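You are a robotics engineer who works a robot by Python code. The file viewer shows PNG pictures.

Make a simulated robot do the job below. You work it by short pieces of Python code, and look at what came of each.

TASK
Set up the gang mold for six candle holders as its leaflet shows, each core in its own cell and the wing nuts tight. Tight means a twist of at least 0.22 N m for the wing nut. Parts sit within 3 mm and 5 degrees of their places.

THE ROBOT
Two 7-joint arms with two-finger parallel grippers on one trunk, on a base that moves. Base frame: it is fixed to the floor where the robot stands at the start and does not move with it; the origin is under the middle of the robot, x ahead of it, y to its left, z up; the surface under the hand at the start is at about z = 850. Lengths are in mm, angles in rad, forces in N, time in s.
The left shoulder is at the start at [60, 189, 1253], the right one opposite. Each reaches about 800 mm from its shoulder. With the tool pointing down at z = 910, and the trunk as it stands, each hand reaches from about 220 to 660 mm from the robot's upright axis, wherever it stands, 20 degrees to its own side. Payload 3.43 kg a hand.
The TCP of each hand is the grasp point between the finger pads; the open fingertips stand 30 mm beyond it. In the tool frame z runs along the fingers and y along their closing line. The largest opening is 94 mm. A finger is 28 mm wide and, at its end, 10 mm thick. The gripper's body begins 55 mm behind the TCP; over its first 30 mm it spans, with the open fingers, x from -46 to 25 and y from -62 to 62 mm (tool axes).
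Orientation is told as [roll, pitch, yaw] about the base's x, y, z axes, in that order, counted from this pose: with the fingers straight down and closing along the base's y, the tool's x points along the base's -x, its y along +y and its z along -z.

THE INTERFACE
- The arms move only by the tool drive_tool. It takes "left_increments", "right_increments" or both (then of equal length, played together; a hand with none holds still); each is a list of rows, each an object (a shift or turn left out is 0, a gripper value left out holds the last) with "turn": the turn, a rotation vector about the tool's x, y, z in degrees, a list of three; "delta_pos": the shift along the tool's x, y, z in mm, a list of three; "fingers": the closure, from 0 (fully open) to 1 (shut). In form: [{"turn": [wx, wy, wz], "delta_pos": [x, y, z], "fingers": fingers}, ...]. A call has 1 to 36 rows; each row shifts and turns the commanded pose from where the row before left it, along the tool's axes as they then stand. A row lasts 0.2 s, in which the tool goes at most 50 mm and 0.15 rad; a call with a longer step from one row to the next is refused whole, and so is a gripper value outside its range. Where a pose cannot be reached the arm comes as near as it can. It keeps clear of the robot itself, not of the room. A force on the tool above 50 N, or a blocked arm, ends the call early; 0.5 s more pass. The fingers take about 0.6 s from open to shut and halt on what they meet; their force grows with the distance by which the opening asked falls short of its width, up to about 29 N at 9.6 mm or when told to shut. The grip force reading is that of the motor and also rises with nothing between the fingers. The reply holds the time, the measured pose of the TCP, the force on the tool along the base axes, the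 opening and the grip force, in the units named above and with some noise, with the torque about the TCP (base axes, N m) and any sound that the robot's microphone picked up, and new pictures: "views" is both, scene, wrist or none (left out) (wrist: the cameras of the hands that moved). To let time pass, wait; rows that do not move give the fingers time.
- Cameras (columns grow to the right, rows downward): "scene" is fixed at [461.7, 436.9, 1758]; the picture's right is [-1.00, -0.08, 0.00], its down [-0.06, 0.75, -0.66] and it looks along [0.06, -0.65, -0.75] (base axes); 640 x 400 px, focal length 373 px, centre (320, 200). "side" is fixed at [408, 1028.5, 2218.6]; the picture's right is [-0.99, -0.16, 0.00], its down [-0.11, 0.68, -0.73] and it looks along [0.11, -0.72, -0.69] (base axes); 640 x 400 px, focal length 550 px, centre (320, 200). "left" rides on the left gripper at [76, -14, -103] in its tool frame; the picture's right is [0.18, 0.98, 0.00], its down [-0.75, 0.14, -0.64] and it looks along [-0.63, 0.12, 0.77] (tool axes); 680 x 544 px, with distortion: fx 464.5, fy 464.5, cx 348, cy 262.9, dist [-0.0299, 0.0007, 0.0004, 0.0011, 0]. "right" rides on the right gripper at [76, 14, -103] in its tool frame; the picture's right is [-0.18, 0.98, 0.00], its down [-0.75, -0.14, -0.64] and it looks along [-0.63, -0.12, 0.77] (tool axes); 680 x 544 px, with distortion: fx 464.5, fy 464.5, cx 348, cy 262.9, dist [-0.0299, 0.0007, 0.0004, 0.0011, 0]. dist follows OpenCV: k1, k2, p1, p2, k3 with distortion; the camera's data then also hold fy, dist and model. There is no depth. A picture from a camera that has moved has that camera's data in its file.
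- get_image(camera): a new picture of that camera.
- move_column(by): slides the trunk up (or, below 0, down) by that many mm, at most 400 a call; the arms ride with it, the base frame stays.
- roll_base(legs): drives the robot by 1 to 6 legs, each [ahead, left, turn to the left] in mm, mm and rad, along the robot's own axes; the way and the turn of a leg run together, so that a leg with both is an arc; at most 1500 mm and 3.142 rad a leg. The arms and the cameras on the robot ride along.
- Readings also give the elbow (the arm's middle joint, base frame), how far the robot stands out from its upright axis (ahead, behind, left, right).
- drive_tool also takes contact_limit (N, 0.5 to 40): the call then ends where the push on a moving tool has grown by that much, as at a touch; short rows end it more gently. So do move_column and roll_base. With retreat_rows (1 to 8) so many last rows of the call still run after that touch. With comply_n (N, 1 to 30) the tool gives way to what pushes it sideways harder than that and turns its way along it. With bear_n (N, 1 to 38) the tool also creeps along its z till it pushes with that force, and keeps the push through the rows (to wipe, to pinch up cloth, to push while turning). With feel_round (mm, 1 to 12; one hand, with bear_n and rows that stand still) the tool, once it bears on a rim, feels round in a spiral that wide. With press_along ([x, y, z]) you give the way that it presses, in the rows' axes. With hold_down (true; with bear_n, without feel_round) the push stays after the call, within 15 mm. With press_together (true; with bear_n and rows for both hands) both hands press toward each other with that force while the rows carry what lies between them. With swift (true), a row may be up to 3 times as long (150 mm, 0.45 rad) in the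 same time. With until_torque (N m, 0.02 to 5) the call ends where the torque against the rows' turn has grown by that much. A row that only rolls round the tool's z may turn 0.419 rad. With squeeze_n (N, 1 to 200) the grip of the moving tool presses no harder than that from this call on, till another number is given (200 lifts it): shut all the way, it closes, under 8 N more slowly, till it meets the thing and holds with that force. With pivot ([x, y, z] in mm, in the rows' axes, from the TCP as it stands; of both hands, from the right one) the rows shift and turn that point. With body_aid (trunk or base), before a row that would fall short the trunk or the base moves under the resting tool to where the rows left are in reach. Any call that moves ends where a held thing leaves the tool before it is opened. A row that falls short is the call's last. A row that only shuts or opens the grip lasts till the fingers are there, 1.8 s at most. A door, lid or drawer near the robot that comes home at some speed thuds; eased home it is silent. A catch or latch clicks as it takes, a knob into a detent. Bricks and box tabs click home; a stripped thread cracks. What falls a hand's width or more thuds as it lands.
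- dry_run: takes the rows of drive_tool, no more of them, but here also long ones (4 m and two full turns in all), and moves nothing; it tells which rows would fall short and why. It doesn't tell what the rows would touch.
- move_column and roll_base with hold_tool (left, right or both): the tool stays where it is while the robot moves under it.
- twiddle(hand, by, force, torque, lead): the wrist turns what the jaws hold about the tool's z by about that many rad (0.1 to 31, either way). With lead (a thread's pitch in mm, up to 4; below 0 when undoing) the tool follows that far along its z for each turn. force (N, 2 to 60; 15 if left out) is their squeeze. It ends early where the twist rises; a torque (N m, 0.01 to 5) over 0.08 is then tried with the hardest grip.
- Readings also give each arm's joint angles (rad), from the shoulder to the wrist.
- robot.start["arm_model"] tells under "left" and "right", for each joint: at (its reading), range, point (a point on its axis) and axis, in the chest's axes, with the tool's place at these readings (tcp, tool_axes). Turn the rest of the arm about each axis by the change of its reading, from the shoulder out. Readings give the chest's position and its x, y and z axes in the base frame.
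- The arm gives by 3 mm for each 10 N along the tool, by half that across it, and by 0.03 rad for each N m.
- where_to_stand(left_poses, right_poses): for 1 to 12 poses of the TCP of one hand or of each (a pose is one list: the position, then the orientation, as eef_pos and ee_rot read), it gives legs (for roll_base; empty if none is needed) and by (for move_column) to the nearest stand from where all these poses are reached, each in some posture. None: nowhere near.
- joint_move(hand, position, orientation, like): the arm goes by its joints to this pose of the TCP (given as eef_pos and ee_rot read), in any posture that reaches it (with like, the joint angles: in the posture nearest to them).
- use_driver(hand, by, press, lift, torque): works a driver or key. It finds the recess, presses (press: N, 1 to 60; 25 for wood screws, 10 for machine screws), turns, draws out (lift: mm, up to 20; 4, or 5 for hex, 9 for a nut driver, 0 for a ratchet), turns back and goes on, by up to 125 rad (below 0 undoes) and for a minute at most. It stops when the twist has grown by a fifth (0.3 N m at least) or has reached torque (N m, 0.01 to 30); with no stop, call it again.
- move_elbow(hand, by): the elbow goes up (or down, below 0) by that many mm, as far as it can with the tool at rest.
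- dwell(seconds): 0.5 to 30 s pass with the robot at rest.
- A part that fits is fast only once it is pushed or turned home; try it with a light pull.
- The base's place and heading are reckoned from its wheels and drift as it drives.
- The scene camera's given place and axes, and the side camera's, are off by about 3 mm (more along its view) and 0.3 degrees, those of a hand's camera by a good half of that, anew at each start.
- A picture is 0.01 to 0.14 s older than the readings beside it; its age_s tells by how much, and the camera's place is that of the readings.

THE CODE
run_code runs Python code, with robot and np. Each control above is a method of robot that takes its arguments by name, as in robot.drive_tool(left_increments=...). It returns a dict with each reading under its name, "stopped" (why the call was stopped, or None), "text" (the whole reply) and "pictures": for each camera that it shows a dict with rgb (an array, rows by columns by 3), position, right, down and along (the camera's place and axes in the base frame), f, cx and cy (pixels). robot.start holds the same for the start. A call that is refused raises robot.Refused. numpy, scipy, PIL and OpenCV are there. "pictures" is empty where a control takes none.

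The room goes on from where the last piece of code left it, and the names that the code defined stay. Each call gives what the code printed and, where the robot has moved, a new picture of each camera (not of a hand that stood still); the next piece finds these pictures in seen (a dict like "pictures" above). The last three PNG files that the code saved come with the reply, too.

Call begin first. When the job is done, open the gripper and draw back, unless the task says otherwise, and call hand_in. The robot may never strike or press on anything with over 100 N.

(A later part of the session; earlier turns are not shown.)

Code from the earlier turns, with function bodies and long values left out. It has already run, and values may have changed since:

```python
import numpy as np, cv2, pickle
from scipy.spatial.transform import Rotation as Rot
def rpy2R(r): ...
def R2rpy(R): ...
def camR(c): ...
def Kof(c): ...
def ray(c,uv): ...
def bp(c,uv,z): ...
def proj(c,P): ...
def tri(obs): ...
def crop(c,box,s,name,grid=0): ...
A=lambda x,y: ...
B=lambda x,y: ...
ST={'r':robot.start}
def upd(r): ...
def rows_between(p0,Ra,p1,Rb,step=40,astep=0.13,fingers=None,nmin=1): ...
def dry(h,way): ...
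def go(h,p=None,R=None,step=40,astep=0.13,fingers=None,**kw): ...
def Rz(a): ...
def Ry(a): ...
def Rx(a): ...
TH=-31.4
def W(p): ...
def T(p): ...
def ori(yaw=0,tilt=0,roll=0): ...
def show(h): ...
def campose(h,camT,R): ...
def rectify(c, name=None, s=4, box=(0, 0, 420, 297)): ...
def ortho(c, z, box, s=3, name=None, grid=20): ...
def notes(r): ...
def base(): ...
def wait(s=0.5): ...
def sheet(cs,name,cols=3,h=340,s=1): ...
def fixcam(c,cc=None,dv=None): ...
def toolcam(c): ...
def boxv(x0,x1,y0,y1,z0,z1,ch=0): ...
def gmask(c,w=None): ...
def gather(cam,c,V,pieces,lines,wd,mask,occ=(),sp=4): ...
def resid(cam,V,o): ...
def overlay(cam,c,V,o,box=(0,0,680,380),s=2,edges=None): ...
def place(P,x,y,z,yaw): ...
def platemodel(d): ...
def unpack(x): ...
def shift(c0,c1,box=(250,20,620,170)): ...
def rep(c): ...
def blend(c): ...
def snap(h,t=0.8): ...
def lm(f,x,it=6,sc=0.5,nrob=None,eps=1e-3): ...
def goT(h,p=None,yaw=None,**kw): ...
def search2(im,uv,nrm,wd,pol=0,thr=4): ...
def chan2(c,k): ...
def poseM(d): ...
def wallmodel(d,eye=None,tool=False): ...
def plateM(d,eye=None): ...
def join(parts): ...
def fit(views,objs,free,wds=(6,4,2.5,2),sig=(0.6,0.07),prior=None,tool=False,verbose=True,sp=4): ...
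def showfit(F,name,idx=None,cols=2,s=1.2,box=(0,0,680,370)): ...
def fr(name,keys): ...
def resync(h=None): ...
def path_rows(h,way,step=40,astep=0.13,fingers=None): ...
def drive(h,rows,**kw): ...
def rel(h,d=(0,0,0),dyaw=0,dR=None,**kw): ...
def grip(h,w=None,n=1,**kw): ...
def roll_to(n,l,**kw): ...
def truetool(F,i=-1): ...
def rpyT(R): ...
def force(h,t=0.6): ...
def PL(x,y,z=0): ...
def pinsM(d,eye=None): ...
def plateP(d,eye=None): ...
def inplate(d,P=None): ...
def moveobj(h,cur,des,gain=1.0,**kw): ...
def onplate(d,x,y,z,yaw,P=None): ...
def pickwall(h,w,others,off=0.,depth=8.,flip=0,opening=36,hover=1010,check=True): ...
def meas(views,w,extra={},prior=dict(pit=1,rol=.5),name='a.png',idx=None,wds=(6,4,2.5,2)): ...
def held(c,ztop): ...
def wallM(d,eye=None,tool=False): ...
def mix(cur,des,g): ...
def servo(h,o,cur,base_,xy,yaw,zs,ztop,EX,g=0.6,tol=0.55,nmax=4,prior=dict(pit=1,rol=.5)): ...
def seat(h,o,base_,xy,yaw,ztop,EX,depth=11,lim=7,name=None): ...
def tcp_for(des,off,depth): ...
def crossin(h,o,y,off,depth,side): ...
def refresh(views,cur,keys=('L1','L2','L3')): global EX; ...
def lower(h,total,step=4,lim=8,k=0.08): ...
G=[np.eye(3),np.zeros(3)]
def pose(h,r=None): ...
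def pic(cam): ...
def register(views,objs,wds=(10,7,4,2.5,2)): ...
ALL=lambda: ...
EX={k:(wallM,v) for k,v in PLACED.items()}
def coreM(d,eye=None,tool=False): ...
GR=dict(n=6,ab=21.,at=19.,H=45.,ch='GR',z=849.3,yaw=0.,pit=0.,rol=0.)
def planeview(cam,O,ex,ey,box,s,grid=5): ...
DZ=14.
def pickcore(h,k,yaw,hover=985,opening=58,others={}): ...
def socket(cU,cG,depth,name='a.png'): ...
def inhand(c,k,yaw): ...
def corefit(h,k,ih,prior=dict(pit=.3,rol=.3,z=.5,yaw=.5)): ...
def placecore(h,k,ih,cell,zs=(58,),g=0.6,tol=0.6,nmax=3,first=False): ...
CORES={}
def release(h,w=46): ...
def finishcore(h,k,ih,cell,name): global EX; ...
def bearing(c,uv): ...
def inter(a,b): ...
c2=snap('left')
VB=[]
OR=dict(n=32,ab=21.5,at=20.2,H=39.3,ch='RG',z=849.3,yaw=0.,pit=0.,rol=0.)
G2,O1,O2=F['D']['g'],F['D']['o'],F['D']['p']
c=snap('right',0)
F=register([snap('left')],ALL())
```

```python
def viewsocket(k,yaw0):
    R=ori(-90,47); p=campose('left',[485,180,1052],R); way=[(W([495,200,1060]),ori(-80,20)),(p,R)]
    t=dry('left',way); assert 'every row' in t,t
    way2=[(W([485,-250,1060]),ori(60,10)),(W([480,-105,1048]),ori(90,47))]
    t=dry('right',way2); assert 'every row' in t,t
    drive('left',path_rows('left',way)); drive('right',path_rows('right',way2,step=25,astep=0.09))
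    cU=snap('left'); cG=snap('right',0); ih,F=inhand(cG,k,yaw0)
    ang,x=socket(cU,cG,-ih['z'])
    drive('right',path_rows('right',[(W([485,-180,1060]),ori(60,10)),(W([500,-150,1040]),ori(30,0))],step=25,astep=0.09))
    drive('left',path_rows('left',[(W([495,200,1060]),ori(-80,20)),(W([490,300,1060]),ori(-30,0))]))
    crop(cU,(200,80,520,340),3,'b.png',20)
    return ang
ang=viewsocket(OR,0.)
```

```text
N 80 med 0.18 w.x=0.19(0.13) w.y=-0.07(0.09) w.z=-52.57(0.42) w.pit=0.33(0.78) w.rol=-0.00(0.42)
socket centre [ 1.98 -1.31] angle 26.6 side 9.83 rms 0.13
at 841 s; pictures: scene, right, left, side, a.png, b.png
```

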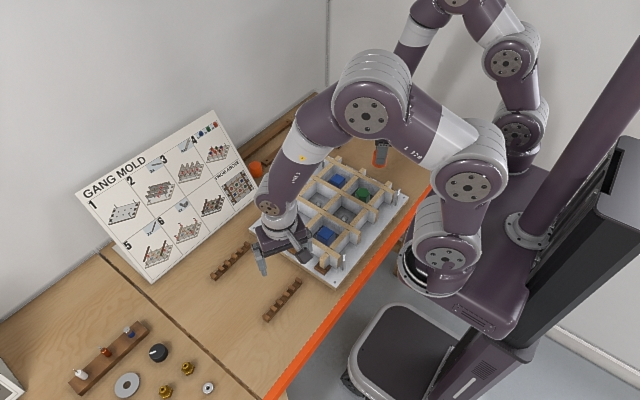

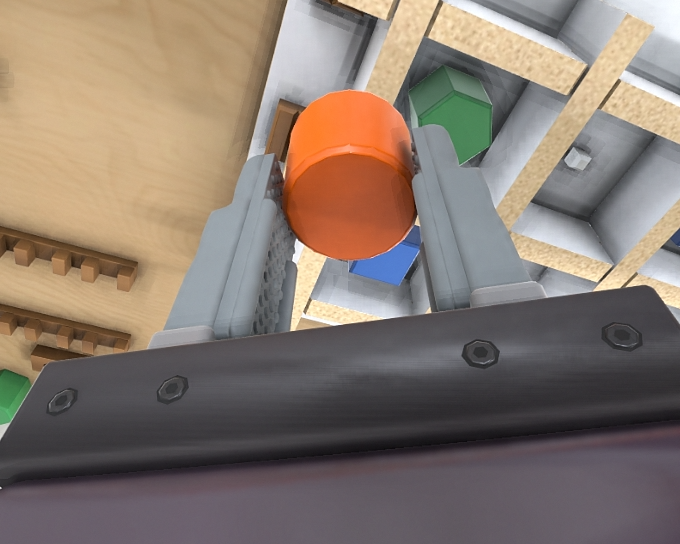

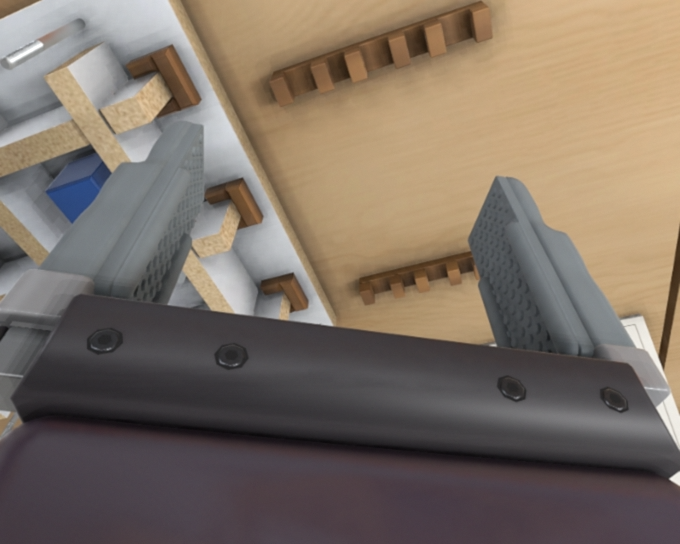

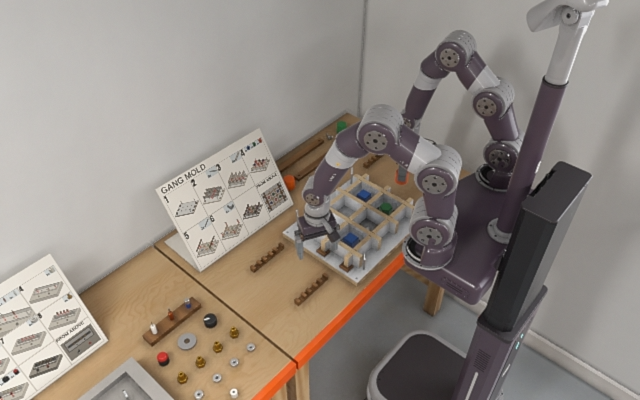

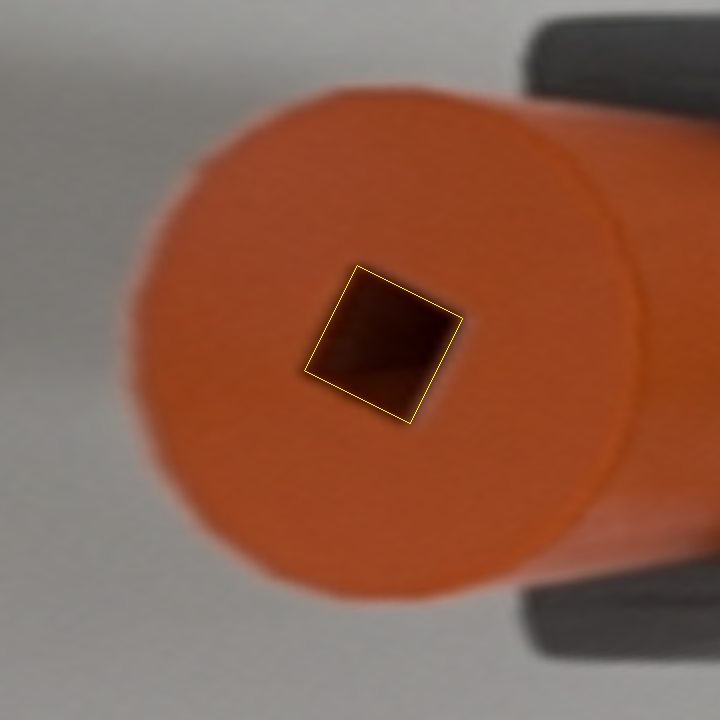

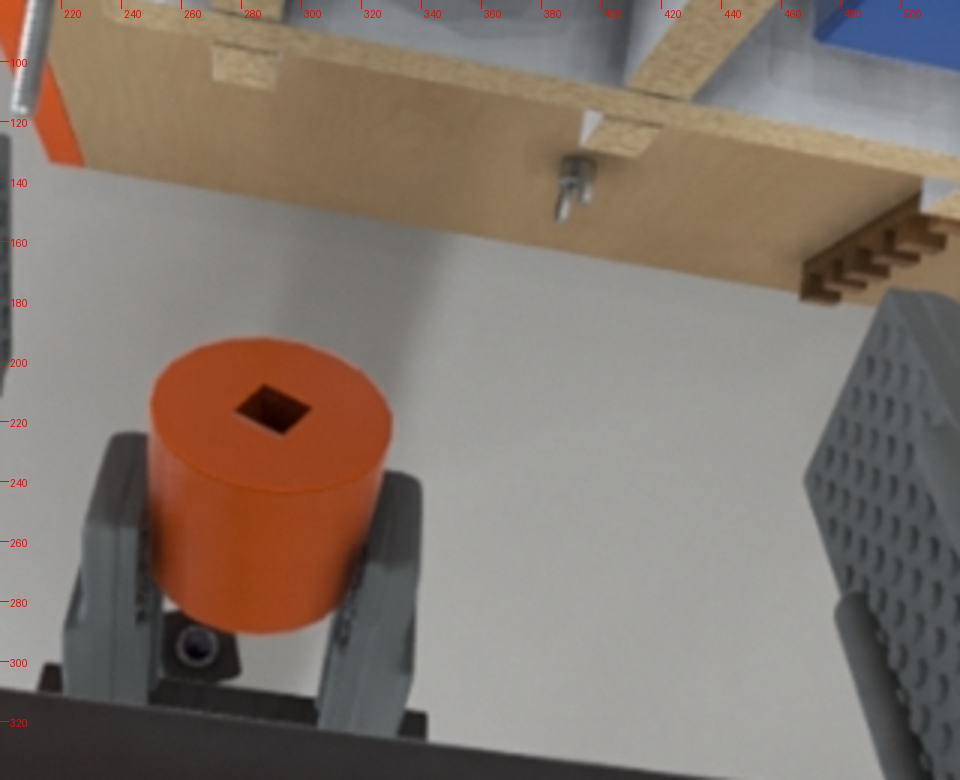

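```python
def withyaw(ih,ang):
    Mi,ti=poseM(ih); e=Rot.from_matrix(Mi@Rz(ang)).as_euler('xyz',degrees=True); return dict(ih,rol=e[0],pit=e[1],yaw=e[2])
ih,F=inhand(snap('right'),OR,0.); ih=withyaw(dict(ih,pit=ih['pit']*.5,rol=ih['rol']*.5),ang)
cell=(-48.03,0)
cur,F,ok=placecore('right',OR,ih,cell,zs=(55,16),first=True); assert ok
finishcore('right',OR,ih,cell,'o1')
grip('right',94)
```

```text
N 95 med 0.21 w.x=0.04(0.12) w.y=-0.09(0.09) w.z=-52.43(0.35) w.pit=0.08(0.67) w.rol=0.05(0.41)
start [-0.54 -0.08 75.09  0.    0.4   0.01] 490 0.22
z 55 err [-0.51  0.16 54.82  0.01 -0.21 -0.14] F [ 0.45 -0.55 -0.9 ] 440 0.25
z 16 err [ 0.05 -0.26 16.46  0.04 -0.27 -0.1 ] F [ 0.11  0.77 -0.2 ] 366 0.17
start [ 0.05 -0.28 16.45  0.04 -0.26 -0.11] 366 0.16
z 12 err [ 0.28 -0.1  12.26  0.08 -0.02  0.03] F [-0.05  0.09 -1.  ] 356 0.16
z 8 err [-0.28  0.06  7.21  0.08 -0.05  0.03] F [ 0.19 -0.12 -0.5 ] 340 0.19
[511.64   9.84 923.5 ] [ 0.08 -2.06 -0.2 ] [-0.08  0.03  0.01]
[512.28  11.29 921.1 ] [-0.63 -1.09  1.5 ] [-0.08 -0.02 -0.02]
  >> stopped in row 3 (right hand): the force on the tool changed by as much as was asked; the commanded pose now lies on the row's line, as far along as the tool got
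STOP: stopped in row 3 (right hand): the force on the tool changed by as much as was asked; the commanded pose now lies on the row's line, as far along as the tool got
[512.42  11.25 921.1 ] [ 0.44 -0.91 -0.9 ] [-0.06 -0.01  0.04]
seated [ 0.15  0.42  0.23  0.09 -0.06 -0.04]
(array([ 0.36, -0.01, -0.9 ]), array([ 0.01, -0.01,  0.01]))
at 868 s; pictures: scene, right, side
```

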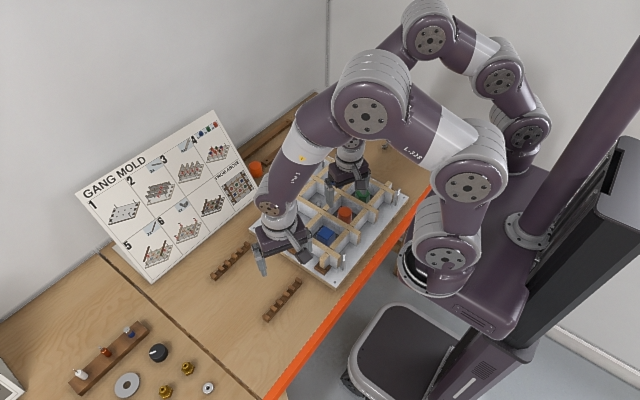

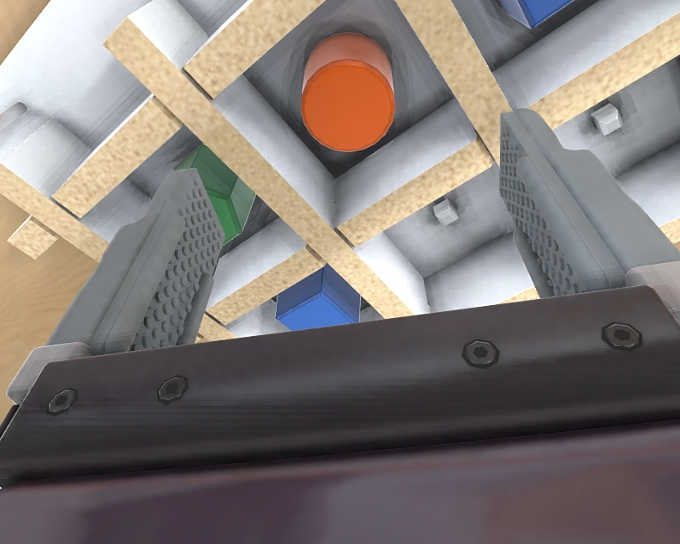

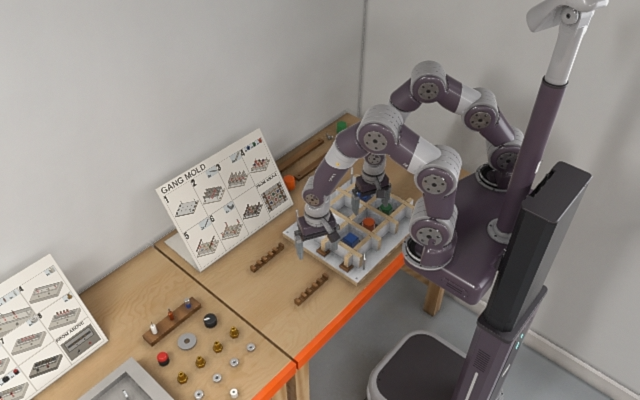

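```python
def base():
    b=ST['r']['robot x, y, heading']; p=G[0]@[b[0],b[1],0]+G[1]
    return np.r_[T(p)[:2],np.degrees(b[2]+np.arctan2(G[0][1,0],G[0][0,0]))-TH]
def forward(n=395):
    b=base()[0]
    goT('left',(b+320,150,1050),-110); goT('right',(b+340,-150,1045),-100)
    roll_to(n,0)
    F=register([snap('right'),snap('left',0)],ALL(),wds=(16,12,8,5,3,2)); assert F['med']<0.45
    goT('left',(base()[0]+320,280,1050),-60); print(base())
def back(n=140):
    b=base()[0]
    goT('left',(b+330,200,1060),-30)
    roll_to(n,0)
    F=register([snap('left')],ALL(),wds=(16,12,8,5,3,2)); assert F['med']<0.45; print(base())
rel('right',(0,0,40))
forward()
goT('right',(860,-340,1000),10)
k2=pickcore('right',G2,G2['yaw']-30,hover=965,opening=58)
c=snap('right',0); ih,F=inhand(c,GR,30.); showfit(F,'b.png',cols=1,s=2,box=(200,50,500,320))
goT('right',(740,-300,1040),40,step=25)
back()
ang=viewsocket(GR,30.)
```

```text
base [388.23   0.61  -0.86] None
register: med 0.23 N 894 yaw -0.16 shift [ 4.17 -1.57 -1.19] scatter [0.3  0.65 0.32]
[392.53  -0.04  -1.02]
N 133 med 0.27 w.x=940.73(0.08) w.y=-384.11(0.05) w.yaw=40.53(0.35)
hover [ 939.63 -383.06  929.09]
N 159 med 0.23 w.x=941.32(0.06) w.y=-385.20(0.04)
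at [ 942.37 -384.61  900.71]
(array([-0.12, -0.19,  0.3 ]), array([-0.02, -0.  ,  0.01]))
right T [ 940.27 -384.5   901.5 ] rpyT [-0.06  0.17 10.38] F [-0.12 -0.19  0.3 ] tq [-0.02 -0.    0.01] w 39.1 g 18.4 q [ 0.35  1.35  0.04  1.01 -0.    0.75 -0.55]
(array([-0.62, -0.14, -0.3 ]), array([-0.01, -0.02, -0.03]))
right T [ 942.16 -383.94  972.2 ] rpyT [-0.06  0.17 10.38] F [-0.62 -0.14 -0.3 ] tq [-0.01 -0.02 -0.03] w 39.1 g 18.3 q [ 0.35  1.17  0.04  1.12 -0.    0.81 -0.55]
N 104 med 0.12 w.x=0.16(0.11) w.y=-0.02(0.11) w.z=-52.17(0.29) w.yaw=29.47(0.37) w.pit=0.27(0.44) w.rol=0.50(0.43)
base [136.44  -3.52  -0.85] None
register: med 0.28 N 639 yaw -0.28 shift [-4.33 -0.81 -1.24] scatter [0.  0.  0.2]
[131.18  -2.53  -1.13]
N 93 med 0.21 w.x=0.22(0.13) w.y=-0.10(0.12) w.z=-52.11(0.33) w.yaw=29.30(0.46) w.pit=0.11(0.47) w.rol=0.14(0.54)
socket centre [ 0.44 -0.19] angle -0.9 side 10.08 rms 0.09
at 920 s; pictures: scene, right, side, a.png, b.png
```

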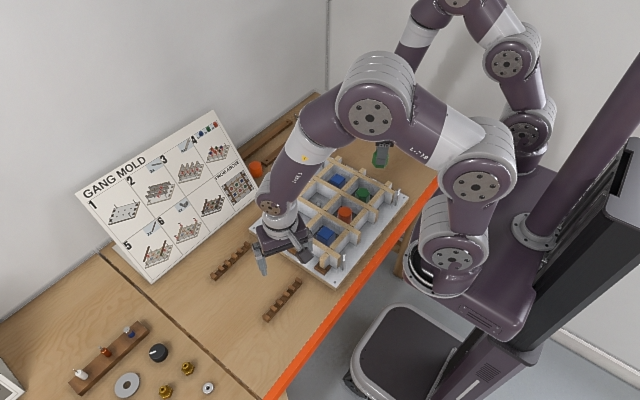

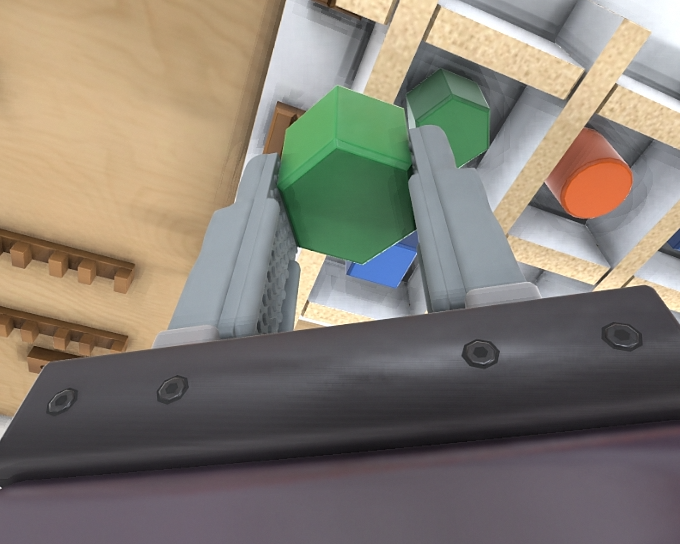

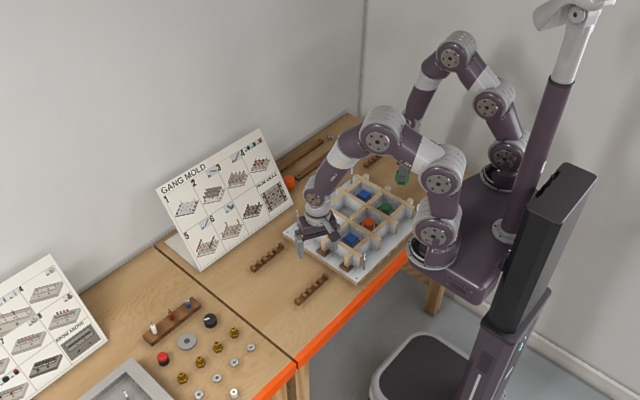

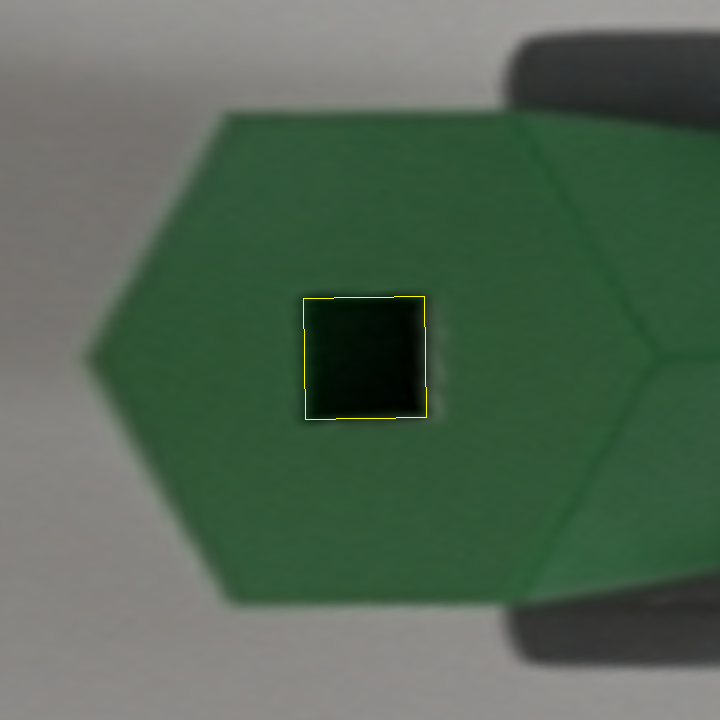

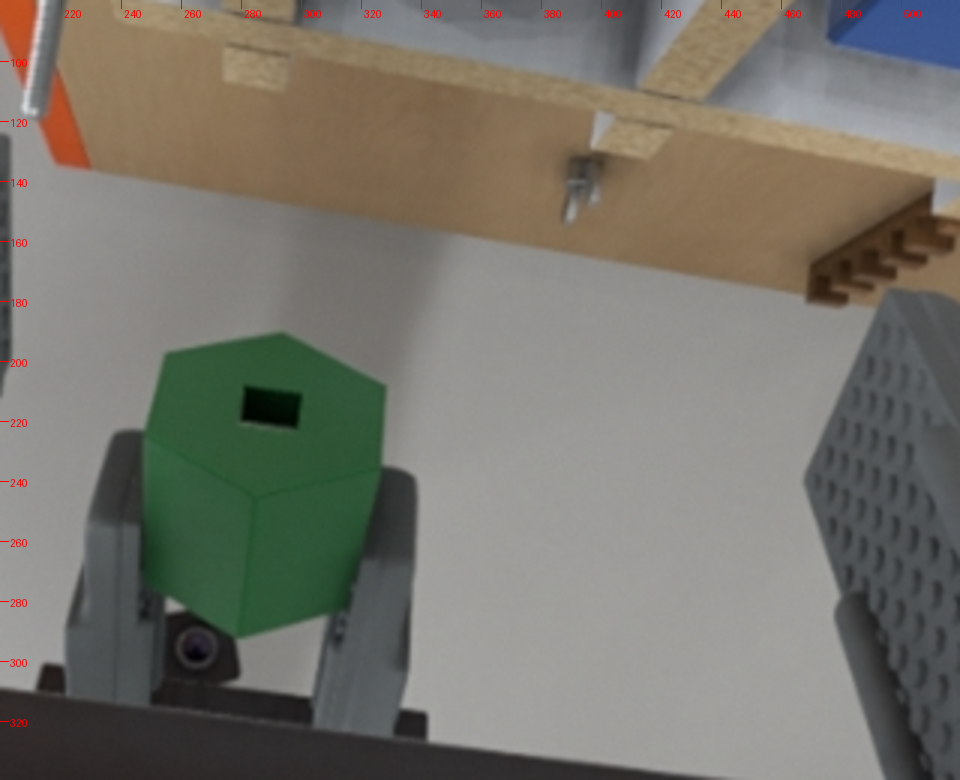

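```python
ih,F=inhand(snap('right'),GR,30.); ih=withyaw(ih,-120)
cell=(48.03,0)
cur,F,ok=placecore('right',GR,ih,cell,zs=(55,16),first=True); assert ok
finishcore('right',GR,ih,cell,'g2')
grip('right',94); rel('right',(0,0,40))
cs=pic('scene'); cd=pic('side'); show('right')
sheet([crop(cs,(290,100,400,220),7,None),crop(cd,(310,110,420,230),7,None)],'a.png',2)
```

```text
N 101 med 0.19 w.x=0.17(0.12) w.y=-0.10(0.10) w.z=-52.46(0.29) w.yaw=29.34(0.39) w.pit=0.00(0.43) w.rol=0.36(0.41)
start [-0.81  0.88 75.12 -0.11 -0.15 -0.19] 399 0.37
z 55 err [-1.51  0.07 54.66  0.25  0.12 -0.07] F [-0.24  0.2  -1.2 ] 439 0.36
z 55 err [-0.35 -0.   54.89  0.26  0.13 -0.06] F [ 0.37  0.35 -0.5 ] 441 0.37
z 16 err [-0.29  0.31 16.06 -0.13  0.03 -0.06] F [0.37 0.35 0.3 ] 385 0.25
start [-0.29  0.29 16.08 -0.13  0.01 -0.06] 385 0.27
z 12 err [ 0.09  0.35 11.79 -0.15  0.   -0.15] F [ 0.51 -1.21 -0.1 ] 377 0.26
z 8 err [ 0.    0.08  8.63 -0.16 -0.16 -0.  ] F [ 0.57  1.17 -0.1 ] 371 0.25
[607.15   7.18 925.2 ] [0.81 1.55 0.  ] [ 0.04 -0.05 -0.01]
  >> stopped in row 4 (right hand): the force on the tool changed by as much as was asked; the commanded pose now lies on the row's line, as far along as the tool got
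STOP: stopped in row 4 (right hand): the force on the tool changed by as much as was asked; the commanded pose now lies on the row's line, as far along as the tool got
[608.8    7.94 923.9 ] [-0.3   0.87  0.1 ] [-0.01  0.01  0.  ]
seated [ 0.15 -0.4   3.66 -0.14  0.02 -0.05]
Traceback (most recent call last):
  File "code85", line 5, in <module>
    finishcore('right',GR,ih,cell,'g2')
    ~~~~~~~~~~^^^^^^^^^^^^^^^^^^^^^^^^^
  File "code71", line 11, in finishcore
    assert abs(e[2])<1.3
           ^^^^^^^^^^^^^
AssertionError
at 942 s; pictures: scene, right, side
```

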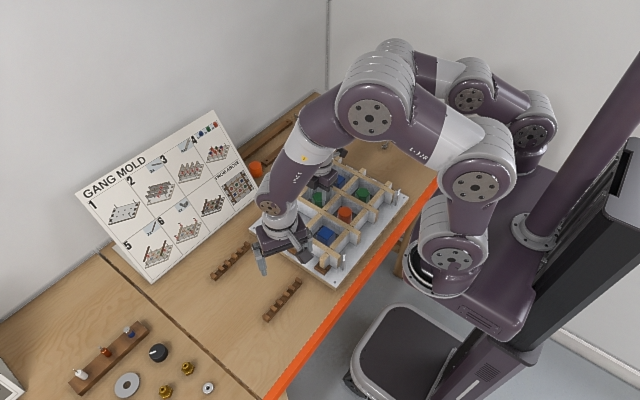

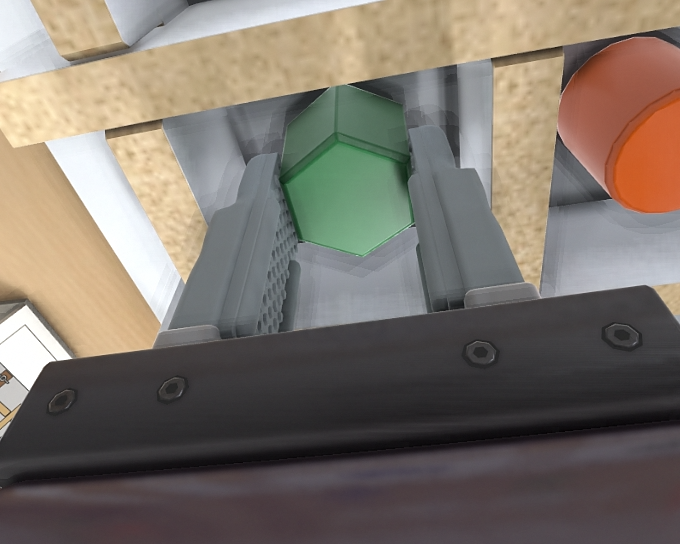

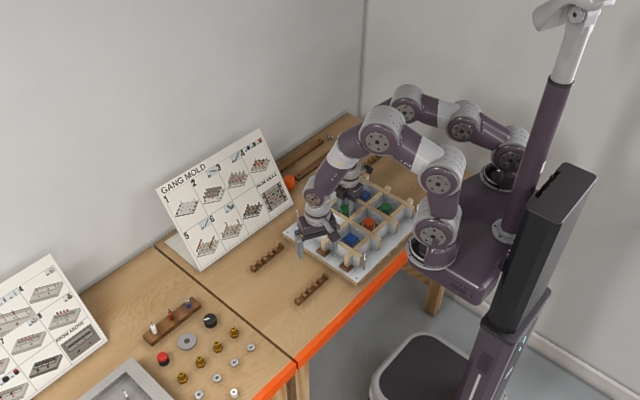

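```python
c=held(snap('right'),12)
for z0 in (0.,3.5):
    F=fit([c],dict(ALL(),w=(coreM,onplate(GR,48.03,0,z0,0))),fr('w','x y z yaw pit rol'),prior=dict(pit=.5,rol=.5,x=1,y=1),sig=(1,.08)); print(inplate(F['D']['w']))
showfit(F,'a.png',cols=1,s=3,box=(200,50,500,320))
```

```text
N 463 med 0.22 w.x=607.59(0.11) w.y=7.82(0.15) w.z=868.43(0.29) w.yaw=-0.86(0.43) w.pit=-0.14(0.26) w.rol=0.08(0.40)
[48.13 -0.56  0.41  0.24 -0.14  0.08]
N 463 med 0.22 w.x=607.59(0.11) w.y=7.82(0.15) w.z=868.43(0.29) w.yaw=-0.86(0.43) w.pit=-0.14(0.26) w.rol=0.08(0.40)
[48.13 -0.56  0.41  0.24 -0.14  0.08]
at 943 s; pictures: scene, side, a.png
```

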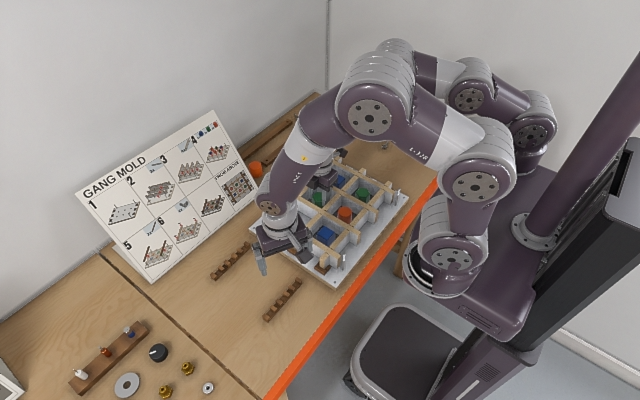

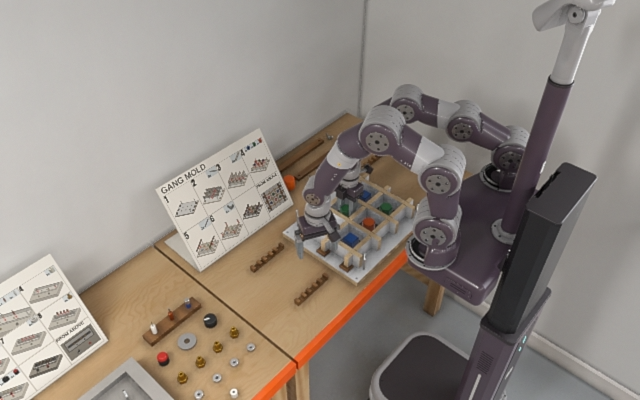

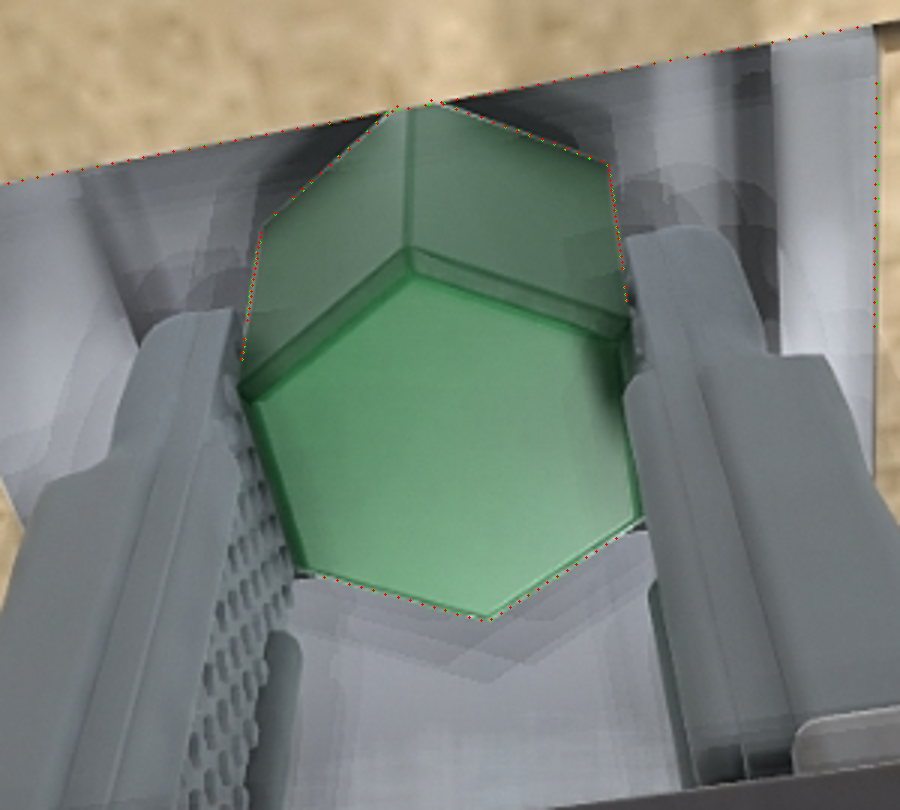

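```python
CORES['g2']=onplate(GR,48.03,0,0,0); EX['g2']=(coreM,CORES['g2'])
release('right'); rel('right',(0,0,30))
goT('right',(540,-120,1000),0)
R=ori(-88,42); p=campose('left',[540,230,1190],R); way=[(W([500,220,1100]),ori(-80,20)),(p,R)]
t=dry('left',way); print(t,T(p))
if 'every row' in t:
    drive('left',path_rows('left',way)); cU=snap('left'); cG=snap('right',0)
    planeview(fixcam(cU),cG['tcp'],cG['R'][:,0],cG['R'][:,2],(-90,130,-200,50),4,10).save('a.png')
```

```text
(array([-0.21,  0.34,  0.4 ]), array([ 0.01,  0.01, -0.02]))
every row is in reach [ 558.37  105.17 1164.31]
at 955 s; pictures: scene, right, left, side, a.png
```

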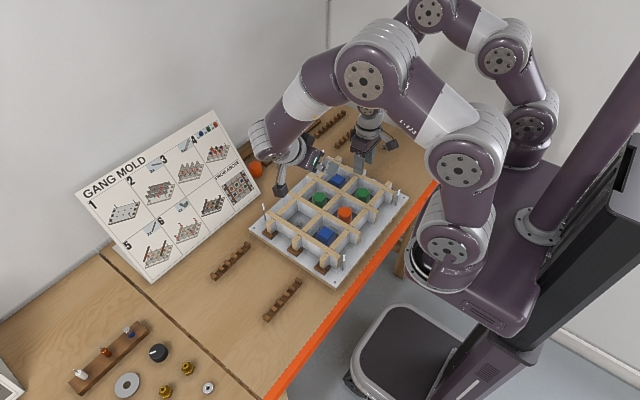

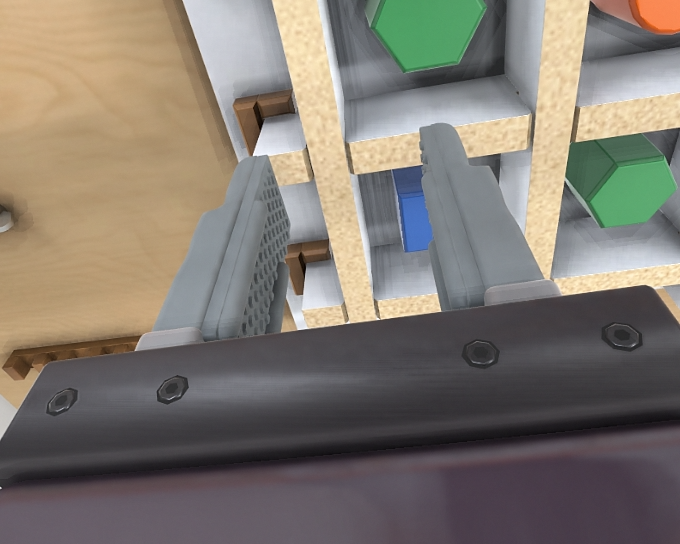

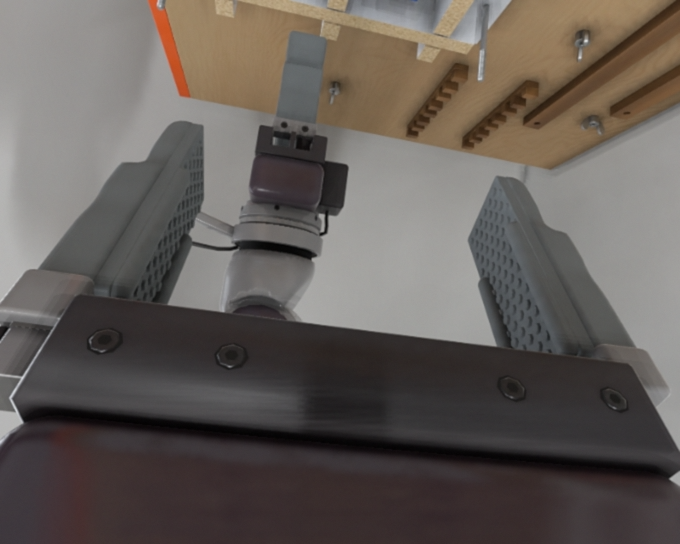

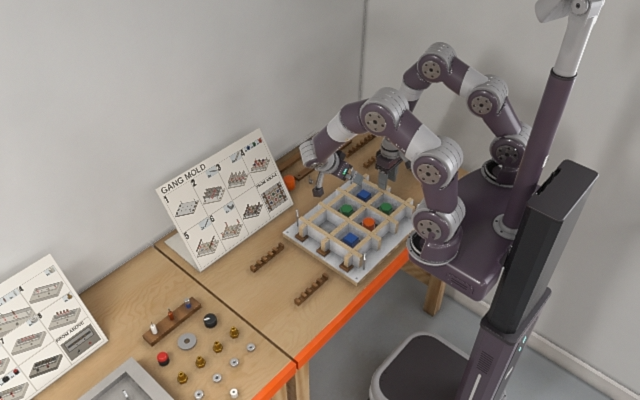

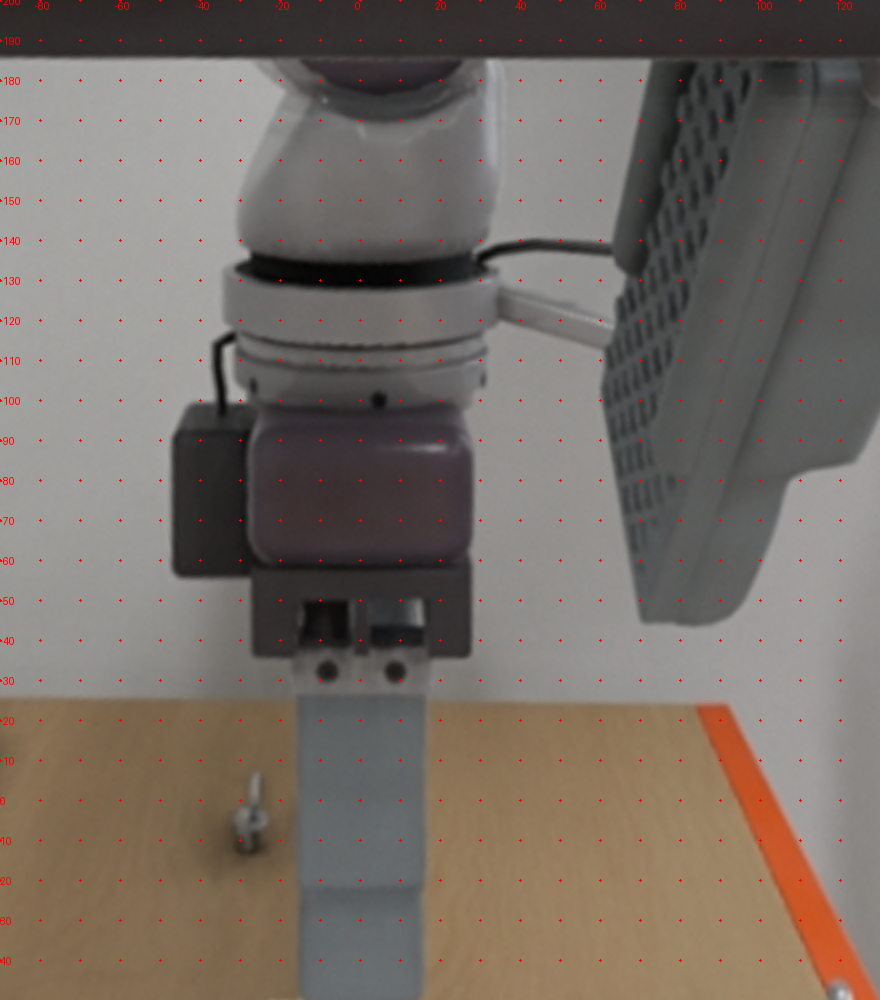

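```python
drive('left',path_rows('left',[(W([500,220,1100]),ori(-80,20)),(W([470,220,1060]),ori(-80))]))
grip('right',94); rel('right',(0,0,45))
forward(380)
goT('right',(760,-150,1030),0); goT('right',(860,-80,990),90); grip('right',60)
cL=snap('right'); crop(cL,(0,0,680,380),2,'a.png',20)
F=fit([cL],{'w':(coreM,O2)},fr('w','x y'),sig=None,wds=(10,6,4,2)); O2=F['D']['w']
```

```text
base [378.9    1.45  -1.01] None
register: med 0.24 N 950 yaw 0.04 shift [ 4.69 -0.34 -1.33] scatter [0.59 1.12 0.28]
[383.57   0.91  -0.98]
N 62 med 0.14 w.x=876.53(0.10) w.y=8.56(0.19)
at 978 s; pictures: scene, right, left, side, a.png
```

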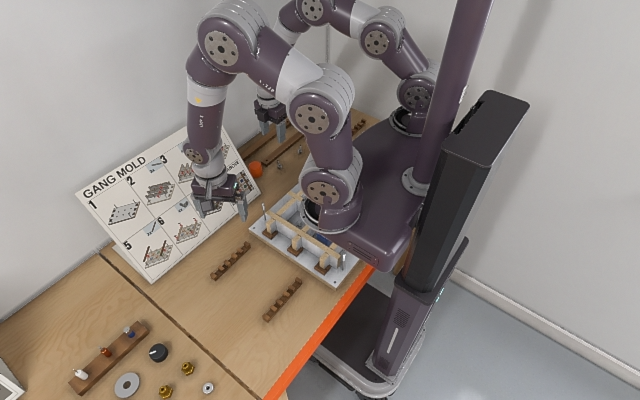

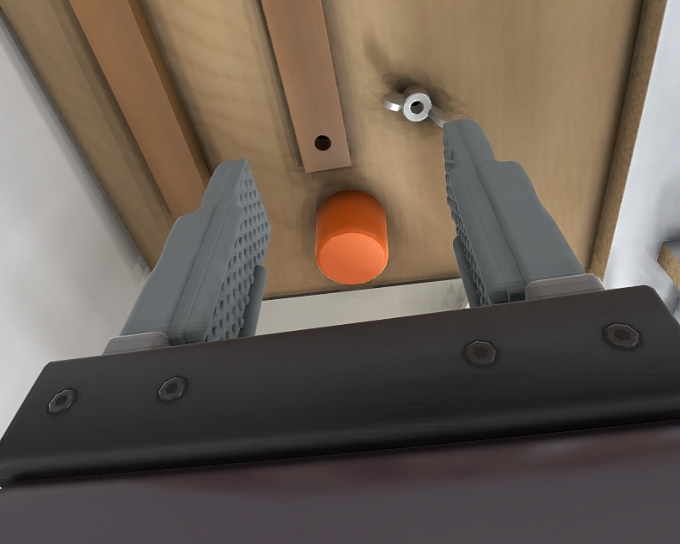

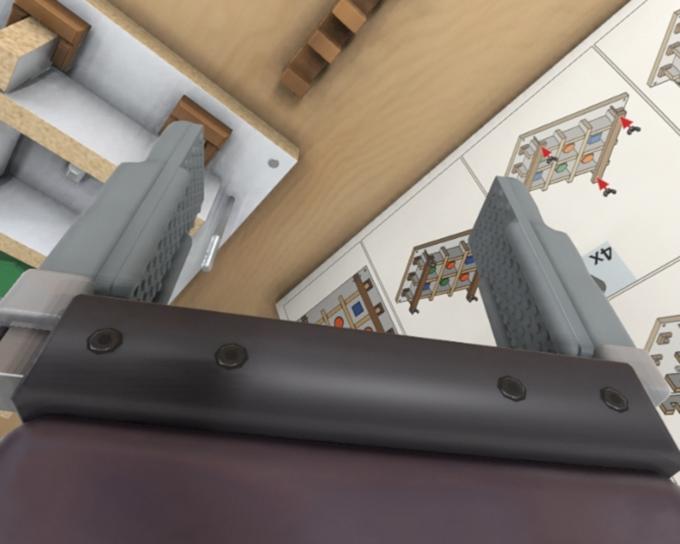

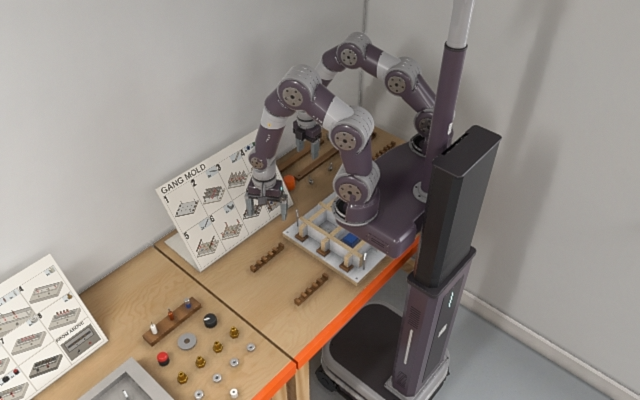

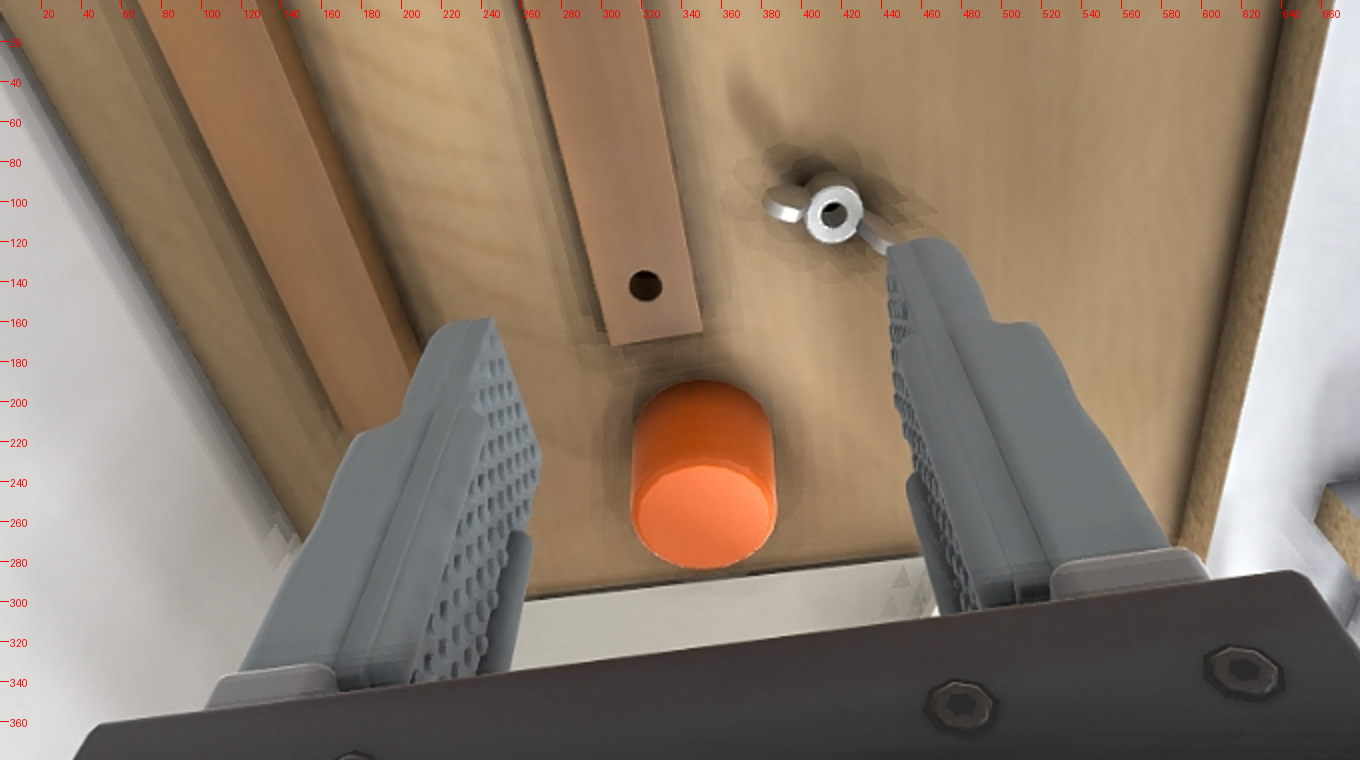

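```python
goT('right',(O2['x'],-40,932),90,step=20)
r=goT('right',(O2['x'],O2['y']-2.5,930),90,step=4,contact_limit=2.5); assert not r['stopped']
c=snap('right'); F=fit([c],{'w':(coreM,O2)},fr('w','x y'),sig=None); k2=F['D']['w']; p=T(c['tcp']); print(p)
r=rel('right',(0.8*(k2['x']-p[0]),0.8*(k2['y']-2-p[1]),849+39.3+DZ-p[2]),step=4,contact_limit=2.5); assert not r['stopped']
c=snap('right'); F=fit([c],{'w':(coreM,k2)},fr('w','x y'),sig=None); print(T(c['tcp']))
grip('right',None,squeeze_n=20); print(force('right')); show('right')
r=rel('right',(0,-2,30),step=4,contact_limit=4)
rel('right',(0,-70,20),step=15); rel('right',(0,-30,60),step=25)
c=snap('right'); ih,F=inhand(c,OR,0.); showfit(F,'b.png',cols=1,s=2,box=(200,50,500,320))
goT('right',(730,-280,1040),40,step=25)
back()
ang=viewsocket(OR,0.)
```

```text
N 112 med 0.4 w.x=876.07(0.06) w.y=10.02(0.08)
[876.12   6.48 930.47]
N 133 med 0.27 w.x=875.63(0.05) w.y=9.18(0.07)
[876.26   7.31 903.01]
(array([ 0.54,  1.03, -0.8 ]), array([ 0.02, -0.02,  0.05]))
right T [876.13   7.36 903.2 ] rpyT [ 0.06  0.11 89.9 ] F [ 0.54  1.03 -0.8 ] tq [ 0.02 -0.02  0.05] w 40.7 g 18.9 q [-0.43  1.13  0.22  1.23 -0.    0.56 -1.15]
N 82 med 0.2 w.x=1.66(0.14) w.y=-0.07(0.10) w.z=-53.50(0.41) w.pit=-0.30(0.74) w.rol=-0.17(0.43)
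base [144.43   1.32  -0.92] None
register: med 0.29 N 679 yaw -0.11 shift [-3.38  0.55 -0.35] scatter [0.   0.   0.26]
[140.77   2.64  -1.03]
N 72 med 0.16 w.x=1.71(0.15) w.y=0.00(0.09) w.z=-53.66(0.44) w.pit=-0.24(0.78) w.rol=0.04(0.41)
socket centre [-0.51  0.43] angle -10.1 side 10.00 rms 0.12
at 1014 s; pictures: scene, right, left, side, a.png, b.png
```

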